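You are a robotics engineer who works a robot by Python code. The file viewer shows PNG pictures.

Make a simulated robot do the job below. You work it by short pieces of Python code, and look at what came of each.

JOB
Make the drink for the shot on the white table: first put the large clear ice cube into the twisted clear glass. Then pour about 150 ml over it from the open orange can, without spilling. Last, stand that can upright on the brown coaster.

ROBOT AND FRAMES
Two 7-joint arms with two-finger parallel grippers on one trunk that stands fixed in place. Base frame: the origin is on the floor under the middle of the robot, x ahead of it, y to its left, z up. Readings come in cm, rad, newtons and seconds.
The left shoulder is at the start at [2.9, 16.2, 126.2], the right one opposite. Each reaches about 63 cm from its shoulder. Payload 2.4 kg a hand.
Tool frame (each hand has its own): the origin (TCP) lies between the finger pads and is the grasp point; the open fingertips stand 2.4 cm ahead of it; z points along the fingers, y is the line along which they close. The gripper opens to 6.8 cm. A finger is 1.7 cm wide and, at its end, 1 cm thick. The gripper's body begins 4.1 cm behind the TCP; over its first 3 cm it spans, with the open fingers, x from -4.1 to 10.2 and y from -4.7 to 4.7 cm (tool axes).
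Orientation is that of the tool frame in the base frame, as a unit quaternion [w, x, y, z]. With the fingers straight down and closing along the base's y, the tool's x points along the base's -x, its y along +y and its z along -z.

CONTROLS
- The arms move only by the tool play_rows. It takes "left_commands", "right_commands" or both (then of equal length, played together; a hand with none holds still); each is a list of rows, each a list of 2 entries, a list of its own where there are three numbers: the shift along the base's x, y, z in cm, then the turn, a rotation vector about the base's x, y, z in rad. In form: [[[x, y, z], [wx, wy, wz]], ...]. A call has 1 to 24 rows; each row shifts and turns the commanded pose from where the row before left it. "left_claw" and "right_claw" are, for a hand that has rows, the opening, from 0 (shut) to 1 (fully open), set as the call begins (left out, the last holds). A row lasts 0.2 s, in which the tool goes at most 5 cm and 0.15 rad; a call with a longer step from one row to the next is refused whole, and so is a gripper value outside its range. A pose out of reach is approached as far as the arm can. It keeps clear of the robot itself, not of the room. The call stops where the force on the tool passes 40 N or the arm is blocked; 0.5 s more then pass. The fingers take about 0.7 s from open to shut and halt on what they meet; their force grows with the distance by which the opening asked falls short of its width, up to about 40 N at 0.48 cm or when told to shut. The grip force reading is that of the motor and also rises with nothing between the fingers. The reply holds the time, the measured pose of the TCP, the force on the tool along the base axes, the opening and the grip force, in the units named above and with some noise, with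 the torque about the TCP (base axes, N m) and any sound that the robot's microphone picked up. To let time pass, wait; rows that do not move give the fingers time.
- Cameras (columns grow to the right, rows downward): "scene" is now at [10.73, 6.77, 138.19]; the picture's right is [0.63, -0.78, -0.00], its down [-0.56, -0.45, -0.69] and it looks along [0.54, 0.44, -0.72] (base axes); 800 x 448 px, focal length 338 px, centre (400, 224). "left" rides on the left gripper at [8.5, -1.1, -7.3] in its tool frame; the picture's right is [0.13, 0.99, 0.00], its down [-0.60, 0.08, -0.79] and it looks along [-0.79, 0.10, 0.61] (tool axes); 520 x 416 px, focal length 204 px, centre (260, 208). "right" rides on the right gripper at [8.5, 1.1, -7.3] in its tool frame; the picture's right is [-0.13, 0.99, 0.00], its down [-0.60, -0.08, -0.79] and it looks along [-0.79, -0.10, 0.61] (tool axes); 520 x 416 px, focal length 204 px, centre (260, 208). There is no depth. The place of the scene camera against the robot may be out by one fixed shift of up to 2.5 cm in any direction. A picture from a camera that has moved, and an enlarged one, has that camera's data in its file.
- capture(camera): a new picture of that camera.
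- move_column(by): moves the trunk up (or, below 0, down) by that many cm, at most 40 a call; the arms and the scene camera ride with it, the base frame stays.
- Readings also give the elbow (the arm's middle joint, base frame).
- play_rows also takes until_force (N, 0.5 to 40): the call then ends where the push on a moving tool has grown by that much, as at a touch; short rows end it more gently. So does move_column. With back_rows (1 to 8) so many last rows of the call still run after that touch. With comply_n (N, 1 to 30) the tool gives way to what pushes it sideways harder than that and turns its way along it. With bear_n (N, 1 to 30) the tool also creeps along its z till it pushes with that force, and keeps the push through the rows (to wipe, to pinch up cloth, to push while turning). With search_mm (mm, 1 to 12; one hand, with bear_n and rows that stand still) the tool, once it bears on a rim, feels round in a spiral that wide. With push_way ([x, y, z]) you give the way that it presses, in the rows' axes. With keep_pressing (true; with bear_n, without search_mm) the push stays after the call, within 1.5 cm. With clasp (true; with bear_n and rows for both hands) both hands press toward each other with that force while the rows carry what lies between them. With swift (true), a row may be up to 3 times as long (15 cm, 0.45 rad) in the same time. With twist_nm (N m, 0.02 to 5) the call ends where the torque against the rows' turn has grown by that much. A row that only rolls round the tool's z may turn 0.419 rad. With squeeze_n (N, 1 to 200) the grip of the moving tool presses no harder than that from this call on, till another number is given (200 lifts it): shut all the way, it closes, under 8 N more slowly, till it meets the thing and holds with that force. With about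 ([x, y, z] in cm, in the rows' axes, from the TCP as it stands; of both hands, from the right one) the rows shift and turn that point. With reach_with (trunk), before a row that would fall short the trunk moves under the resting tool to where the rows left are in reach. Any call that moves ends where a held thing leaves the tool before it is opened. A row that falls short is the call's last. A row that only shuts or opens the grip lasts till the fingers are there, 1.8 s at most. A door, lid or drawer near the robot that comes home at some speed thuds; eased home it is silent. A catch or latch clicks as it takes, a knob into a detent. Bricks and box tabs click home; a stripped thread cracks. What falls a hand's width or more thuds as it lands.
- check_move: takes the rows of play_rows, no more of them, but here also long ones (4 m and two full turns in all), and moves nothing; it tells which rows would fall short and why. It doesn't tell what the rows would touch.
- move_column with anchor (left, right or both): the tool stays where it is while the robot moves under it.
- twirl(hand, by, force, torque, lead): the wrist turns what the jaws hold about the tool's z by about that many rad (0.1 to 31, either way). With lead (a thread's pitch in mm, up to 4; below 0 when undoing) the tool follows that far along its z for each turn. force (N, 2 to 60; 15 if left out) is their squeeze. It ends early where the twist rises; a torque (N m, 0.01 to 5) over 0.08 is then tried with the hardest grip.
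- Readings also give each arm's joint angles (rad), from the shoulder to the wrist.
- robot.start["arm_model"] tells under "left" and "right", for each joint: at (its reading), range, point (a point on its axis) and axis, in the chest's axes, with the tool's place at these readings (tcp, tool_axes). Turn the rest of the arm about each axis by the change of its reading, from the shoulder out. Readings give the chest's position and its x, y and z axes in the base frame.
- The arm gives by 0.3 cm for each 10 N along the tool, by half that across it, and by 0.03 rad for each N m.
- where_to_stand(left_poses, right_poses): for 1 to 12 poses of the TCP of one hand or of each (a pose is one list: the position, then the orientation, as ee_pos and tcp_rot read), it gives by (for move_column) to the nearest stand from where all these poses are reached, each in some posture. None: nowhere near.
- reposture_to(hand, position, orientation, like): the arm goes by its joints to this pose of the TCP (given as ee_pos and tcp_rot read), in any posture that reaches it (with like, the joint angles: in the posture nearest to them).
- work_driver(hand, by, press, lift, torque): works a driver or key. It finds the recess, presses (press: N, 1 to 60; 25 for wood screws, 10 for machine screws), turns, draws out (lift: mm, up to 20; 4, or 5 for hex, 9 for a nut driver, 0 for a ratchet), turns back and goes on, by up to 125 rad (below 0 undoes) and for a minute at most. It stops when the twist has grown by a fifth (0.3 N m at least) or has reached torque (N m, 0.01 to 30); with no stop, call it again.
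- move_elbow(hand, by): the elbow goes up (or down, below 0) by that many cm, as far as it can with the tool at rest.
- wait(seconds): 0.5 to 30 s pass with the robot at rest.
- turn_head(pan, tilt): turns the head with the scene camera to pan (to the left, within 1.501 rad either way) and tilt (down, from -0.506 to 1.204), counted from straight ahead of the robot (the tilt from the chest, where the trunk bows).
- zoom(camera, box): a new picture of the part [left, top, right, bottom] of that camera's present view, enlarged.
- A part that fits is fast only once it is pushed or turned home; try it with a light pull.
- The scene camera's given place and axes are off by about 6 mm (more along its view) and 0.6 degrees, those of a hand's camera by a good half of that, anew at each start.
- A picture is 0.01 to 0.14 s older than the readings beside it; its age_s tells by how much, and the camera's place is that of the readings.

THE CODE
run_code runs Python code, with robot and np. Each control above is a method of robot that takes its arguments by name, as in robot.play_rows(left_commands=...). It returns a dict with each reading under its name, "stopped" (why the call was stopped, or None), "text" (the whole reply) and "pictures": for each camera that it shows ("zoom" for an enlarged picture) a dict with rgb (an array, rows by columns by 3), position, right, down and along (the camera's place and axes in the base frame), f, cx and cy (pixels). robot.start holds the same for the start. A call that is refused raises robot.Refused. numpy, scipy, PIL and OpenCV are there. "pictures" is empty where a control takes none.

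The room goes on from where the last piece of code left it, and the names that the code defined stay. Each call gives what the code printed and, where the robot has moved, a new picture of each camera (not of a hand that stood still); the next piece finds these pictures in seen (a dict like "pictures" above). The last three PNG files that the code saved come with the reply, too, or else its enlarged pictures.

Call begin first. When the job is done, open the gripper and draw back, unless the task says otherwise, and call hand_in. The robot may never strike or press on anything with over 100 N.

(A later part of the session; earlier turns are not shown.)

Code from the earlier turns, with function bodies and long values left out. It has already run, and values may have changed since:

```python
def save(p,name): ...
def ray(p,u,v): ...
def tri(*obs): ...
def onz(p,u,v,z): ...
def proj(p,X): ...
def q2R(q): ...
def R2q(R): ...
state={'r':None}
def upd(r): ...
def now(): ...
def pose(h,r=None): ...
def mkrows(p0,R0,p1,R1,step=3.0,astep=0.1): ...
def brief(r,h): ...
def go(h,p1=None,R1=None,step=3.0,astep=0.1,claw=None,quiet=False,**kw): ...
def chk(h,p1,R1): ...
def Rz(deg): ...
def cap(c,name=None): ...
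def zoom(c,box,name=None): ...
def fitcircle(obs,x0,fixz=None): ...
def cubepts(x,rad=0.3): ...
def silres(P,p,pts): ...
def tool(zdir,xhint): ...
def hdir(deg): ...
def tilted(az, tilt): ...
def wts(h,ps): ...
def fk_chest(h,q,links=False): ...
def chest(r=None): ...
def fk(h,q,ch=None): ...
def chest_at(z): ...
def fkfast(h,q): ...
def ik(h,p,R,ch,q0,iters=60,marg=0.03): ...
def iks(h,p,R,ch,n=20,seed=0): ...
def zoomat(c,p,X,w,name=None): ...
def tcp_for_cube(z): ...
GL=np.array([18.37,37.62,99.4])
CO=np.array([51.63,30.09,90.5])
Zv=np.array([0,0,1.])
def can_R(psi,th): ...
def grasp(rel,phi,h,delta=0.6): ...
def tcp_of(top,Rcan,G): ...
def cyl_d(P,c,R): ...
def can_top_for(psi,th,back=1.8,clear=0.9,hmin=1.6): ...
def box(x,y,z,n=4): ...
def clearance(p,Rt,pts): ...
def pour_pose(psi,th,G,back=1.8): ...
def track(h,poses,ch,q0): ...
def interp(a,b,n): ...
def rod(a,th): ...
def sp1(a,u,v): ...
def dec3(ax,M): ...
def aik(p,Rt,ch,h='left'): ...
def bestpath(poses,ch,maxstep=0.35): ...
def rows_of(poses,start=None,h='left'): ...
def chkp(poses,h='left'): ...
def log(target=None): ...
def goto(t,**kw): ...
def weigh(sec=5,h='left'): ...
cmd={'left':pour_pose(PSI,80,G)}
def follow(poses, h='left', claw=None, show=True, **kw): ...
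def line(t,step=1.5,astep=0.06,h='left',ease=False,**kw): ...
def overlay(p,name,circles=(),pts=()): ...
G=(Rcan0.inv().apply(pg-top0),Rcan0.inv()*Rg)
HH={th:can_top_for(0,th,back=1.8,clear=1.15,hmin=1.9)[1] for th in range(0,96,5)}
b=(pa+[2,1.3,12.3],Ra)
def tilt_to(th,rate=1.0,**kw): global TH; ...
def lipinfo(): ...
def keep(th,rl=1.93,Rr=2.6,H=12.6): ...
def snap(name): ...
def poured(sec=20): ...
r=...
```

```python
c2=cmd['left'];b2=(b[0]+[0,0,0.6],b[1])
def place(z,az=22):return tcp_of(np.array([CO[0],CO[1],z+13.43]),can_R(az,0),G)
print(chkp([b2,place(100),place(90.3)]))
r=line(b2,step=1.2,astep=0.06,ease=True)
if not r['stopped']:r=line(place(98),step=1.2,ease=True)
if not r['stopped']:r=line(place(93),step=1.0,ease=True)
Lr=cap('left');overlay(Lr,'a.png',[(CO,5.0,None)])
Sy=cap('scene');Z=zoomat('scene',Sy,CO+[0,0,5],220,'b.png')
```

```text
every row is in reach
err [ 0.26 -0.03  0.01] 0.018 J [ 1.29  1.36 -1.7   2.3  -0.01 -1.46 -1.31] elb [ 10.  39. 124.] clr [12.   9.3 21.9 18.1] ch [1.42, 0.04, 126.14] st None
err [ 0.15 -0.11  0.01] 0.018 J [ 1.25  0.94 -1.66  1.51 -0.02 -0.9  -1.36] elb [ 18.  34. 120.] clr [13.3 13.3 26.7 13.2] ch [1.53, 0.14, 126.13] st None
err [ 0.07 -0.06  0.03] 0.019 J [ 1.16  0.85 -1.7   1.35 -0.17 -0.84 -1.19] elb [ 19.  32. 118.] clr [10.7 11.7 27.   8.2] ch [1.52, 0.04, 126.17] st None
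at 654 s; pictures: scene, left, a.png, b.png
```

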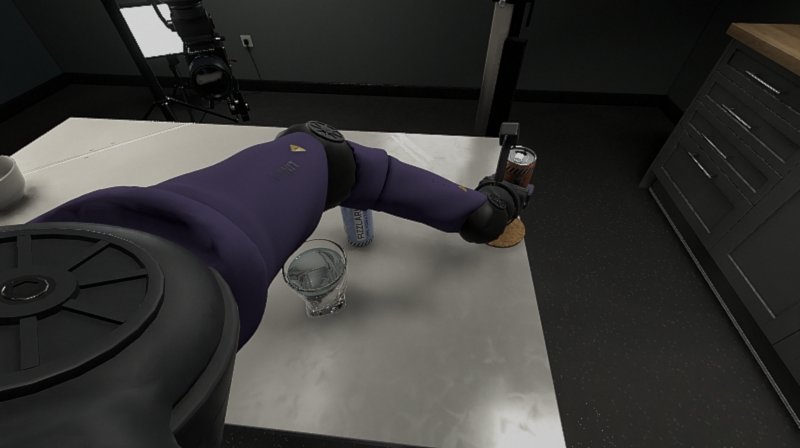

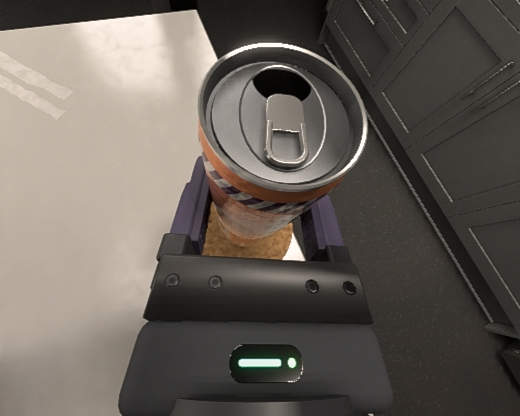

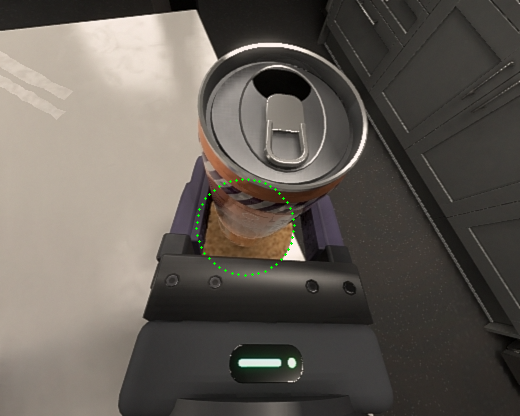

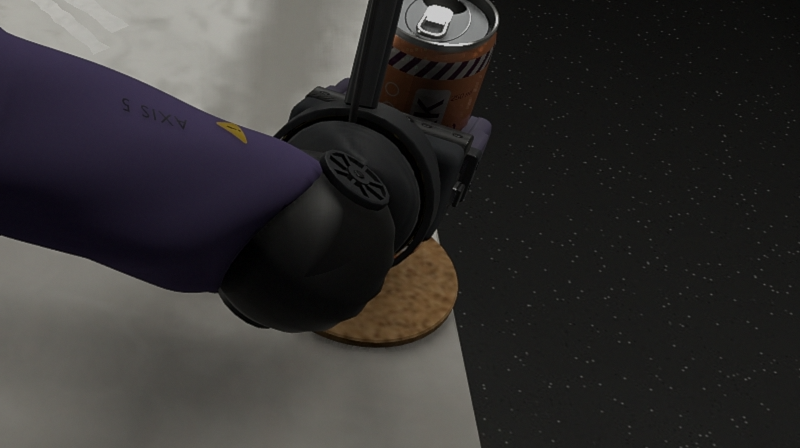

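```python
cmd['left']=pose('left')
r=line(place(91.5),step=0.4)
r=line(place(89.9),step=0.12,until_force=2.5)
p,Rt=pose('left');Rcn=Rt*G[1].inv();top=p-Rcn.apply(G[0]);print('bottom',top+Rcn.apply([0,0,-13.43]),'axis',Rcn.apply(Zv))
print(weigh(3))
```

```text
err [ 0.11  0.02 -0.02] 0.007 J [ 1.11  0.81 -1.7   1.27 -0.24 -0.84 -1.13] elb [ 19.  32. 117.] clr [ 9.7 11.3 27.2  6.6] ch [1.52, 0.03, 126.17] st None
STOP stopped in row 12 (left hand): the force on the tool changed by as much as was asked; the commanded pose now lies on the row's line, as far along as the tool got
err [0. 0. 0.] 0.000 J [ 1.09  0.79 -1.69  1.24 -0.27 -0.82 -1.1 ] elb [ 19.  31. 116.] clr [ 9.2 11.2 27.3  5.6] ch [1.53, 0.04, 126.17] st stopped in row 12 (left hand): the force on the tool changed by as much as was asked; the commanded pose now lies on the row's line, as far along as the tool got
bottom [51.634 30.026 90.521] axis [ 0.001 -0.007  1.   ]
[-0.03 -0.03 -0.94]
at 662 s; pictures: scene, left
```

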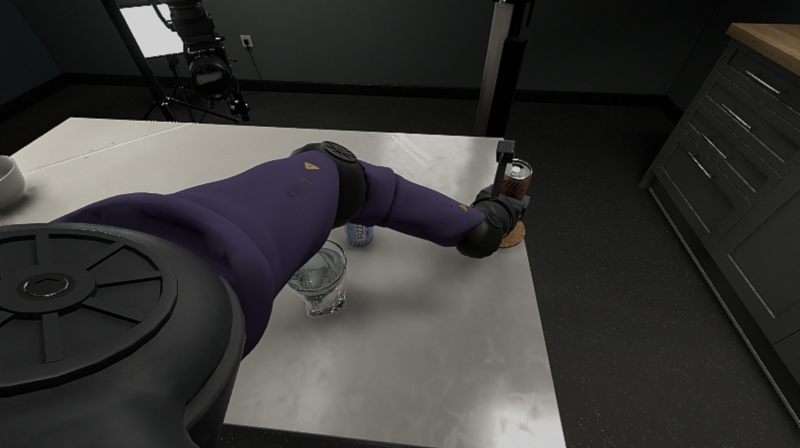

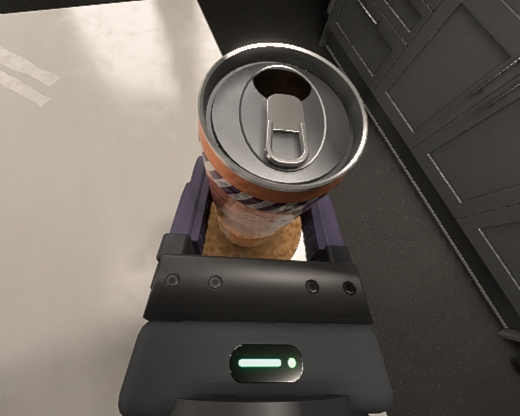

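```python
for k in range(8):
    follow([(cmd['left'][0]-[0,0,0.05],cmd['left'][1])],show=False)
    w=weigh(1.5);print(state['r']['left_ee_pos'],w)
    if w[2]>-0.2:break
```

```text
[51.29, 29.58, 98.23] [0.25 0.07 1.34]
at 664 s; pictures: scene
```

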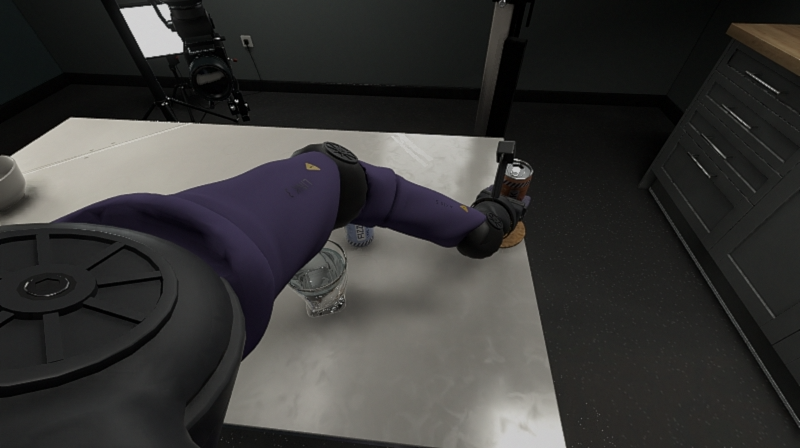

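```python
still=[[[0,0,0],[0,0,0]]]
r=upd(robot.play_rows(left_commands=still*4,left_claw=5.6/6.8));brief(r,'left')
r=upd(robot.play_rows(left_commands=still*4,left_claw=1.0));brief(r,'left')
cap('left','a.png')
p,Rt=cmd['left']
r=line((p-7*Rt.apply([0,0,1]),Rt),step=0.5,until_force=3)
```

```text
left t 666.0 pos [51.21, 29.66, 98.13] q [-0.101, 0.808, 0.143, 0.563] F [0.6, -0.5, -0.6] gap 5.65 grip 0.0 elbow [18.93, 31.01, 116.72] J [1.087, 0.78, -1.689, 1.223, -0.267, -0.817, -1.105] stopped None
left t 667.2 pos [51.17, 29.61, 98.08] q [-0.105, 0.805, 0.142, 0.566] F [-0.2, -0.6, -0.7] gap 6.79 grip 0.1 elbow [19.01, 31.09, 116.54] J [1.084, 0.778, -1.689, 1.223, -0.278, -0.824, -1.1] stopped None
err [-0.01  0.1   0.16] 0.007 J [ 1.06  0.99 -1.69  1.73 -0.27 -1.12 -1.17] elb [ 16.  35. 118.] clr [ 8.9 12.9 23.8  8.1] ch [1.52, -0.04, 126.1] st None
at 670 s; pictures: scene, left, a.png
```

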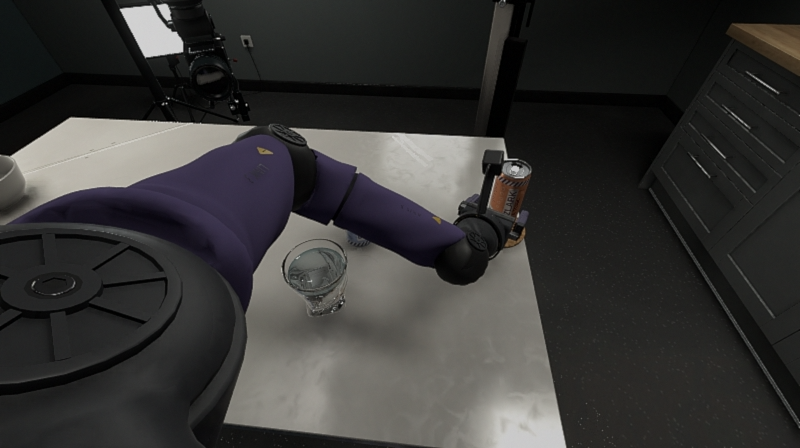

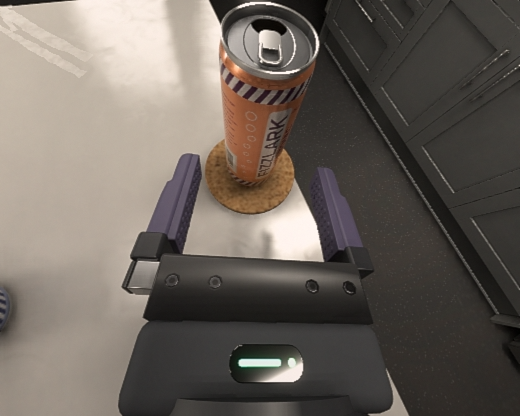

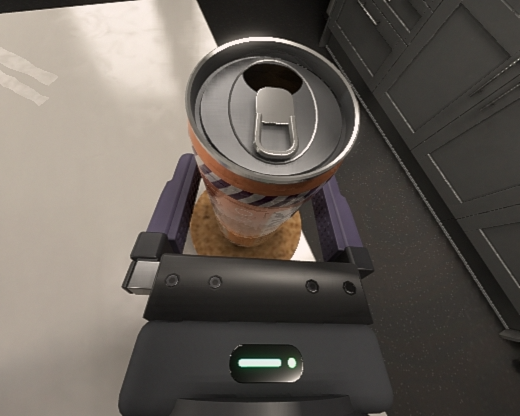

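```python
p,Rt=cmd['left']
r=line((np.array([42,28,116.]),Rt),step=1.5)
print(chkp([(np.array([38,36,128.]),tilted(-5,60))]))
r=line((np.array([38,36,128.]),tilted(-5,60)),step=2)
print(weigh(10))
Sz=cap('scene')
zoomat('scene',Sz,GL-[0,0,3],240,'a.png');zoomat('scene',Sz,CO+[0,0,5],220,'b.png');
```

```text
err [ 0.08  0.06 -0.14] 0.005 J [ 1.37  1.29 -1.5   2.22  0.18 -1.27 -1.59] elb [ 12.  39. 124.] clr [18.7 15.8 23.4 23.4] ch [1.5, -0.02, 126.1] st None
every row is in reach
err [ 0.02  0.19 -0.09] 0.005 J [ 1.66  1.66 -1.18  1.9   1.52 -0.95 -2.93] elb [  3.  40. 127.] clr [24.7 22.9 22.8 31.6] ch [1.41, 0.07, 126.1] st None
[ 0.16 -0.03 -0.07]
at 685 s; pictures: scene, left, a.png, b.png
```

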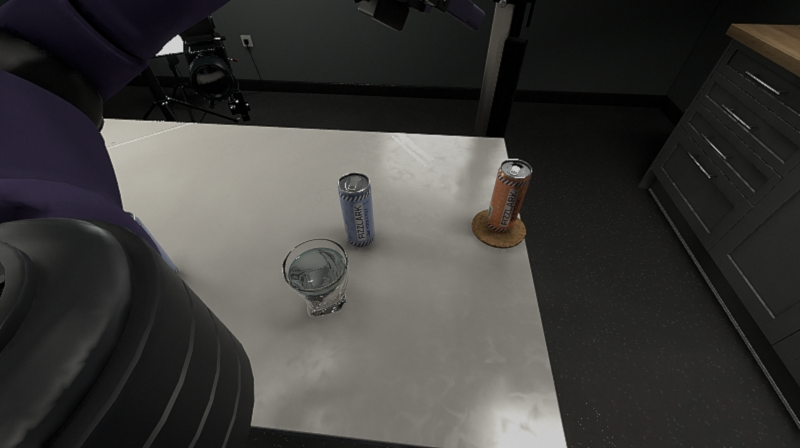

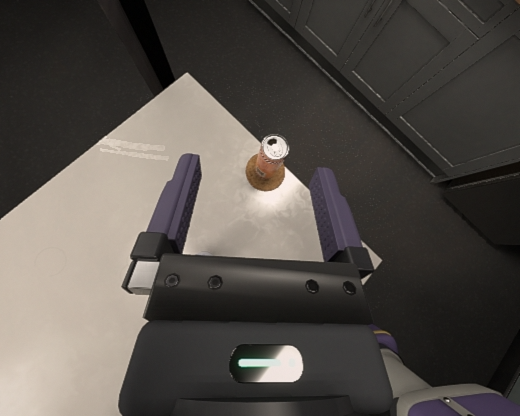

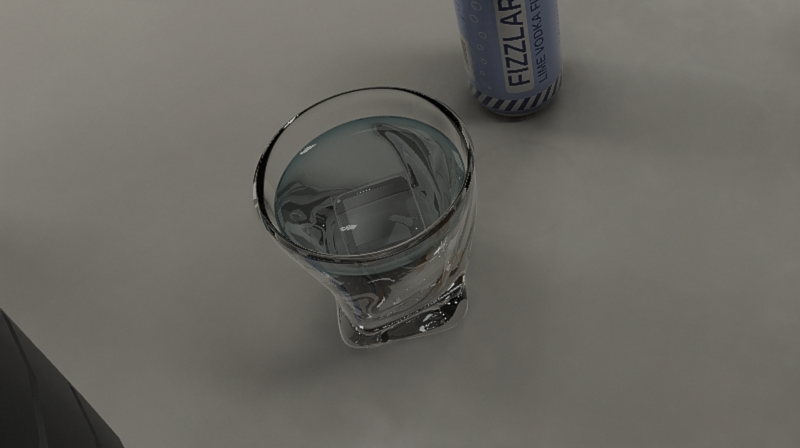

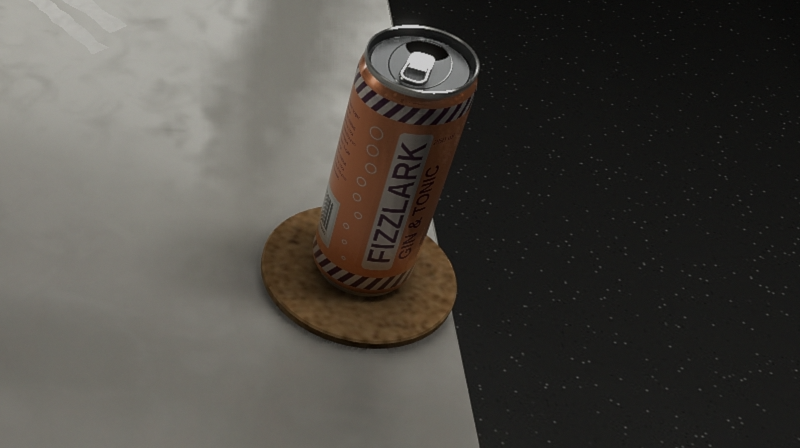

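Request:
hand_in()

```text
Handed in.
```

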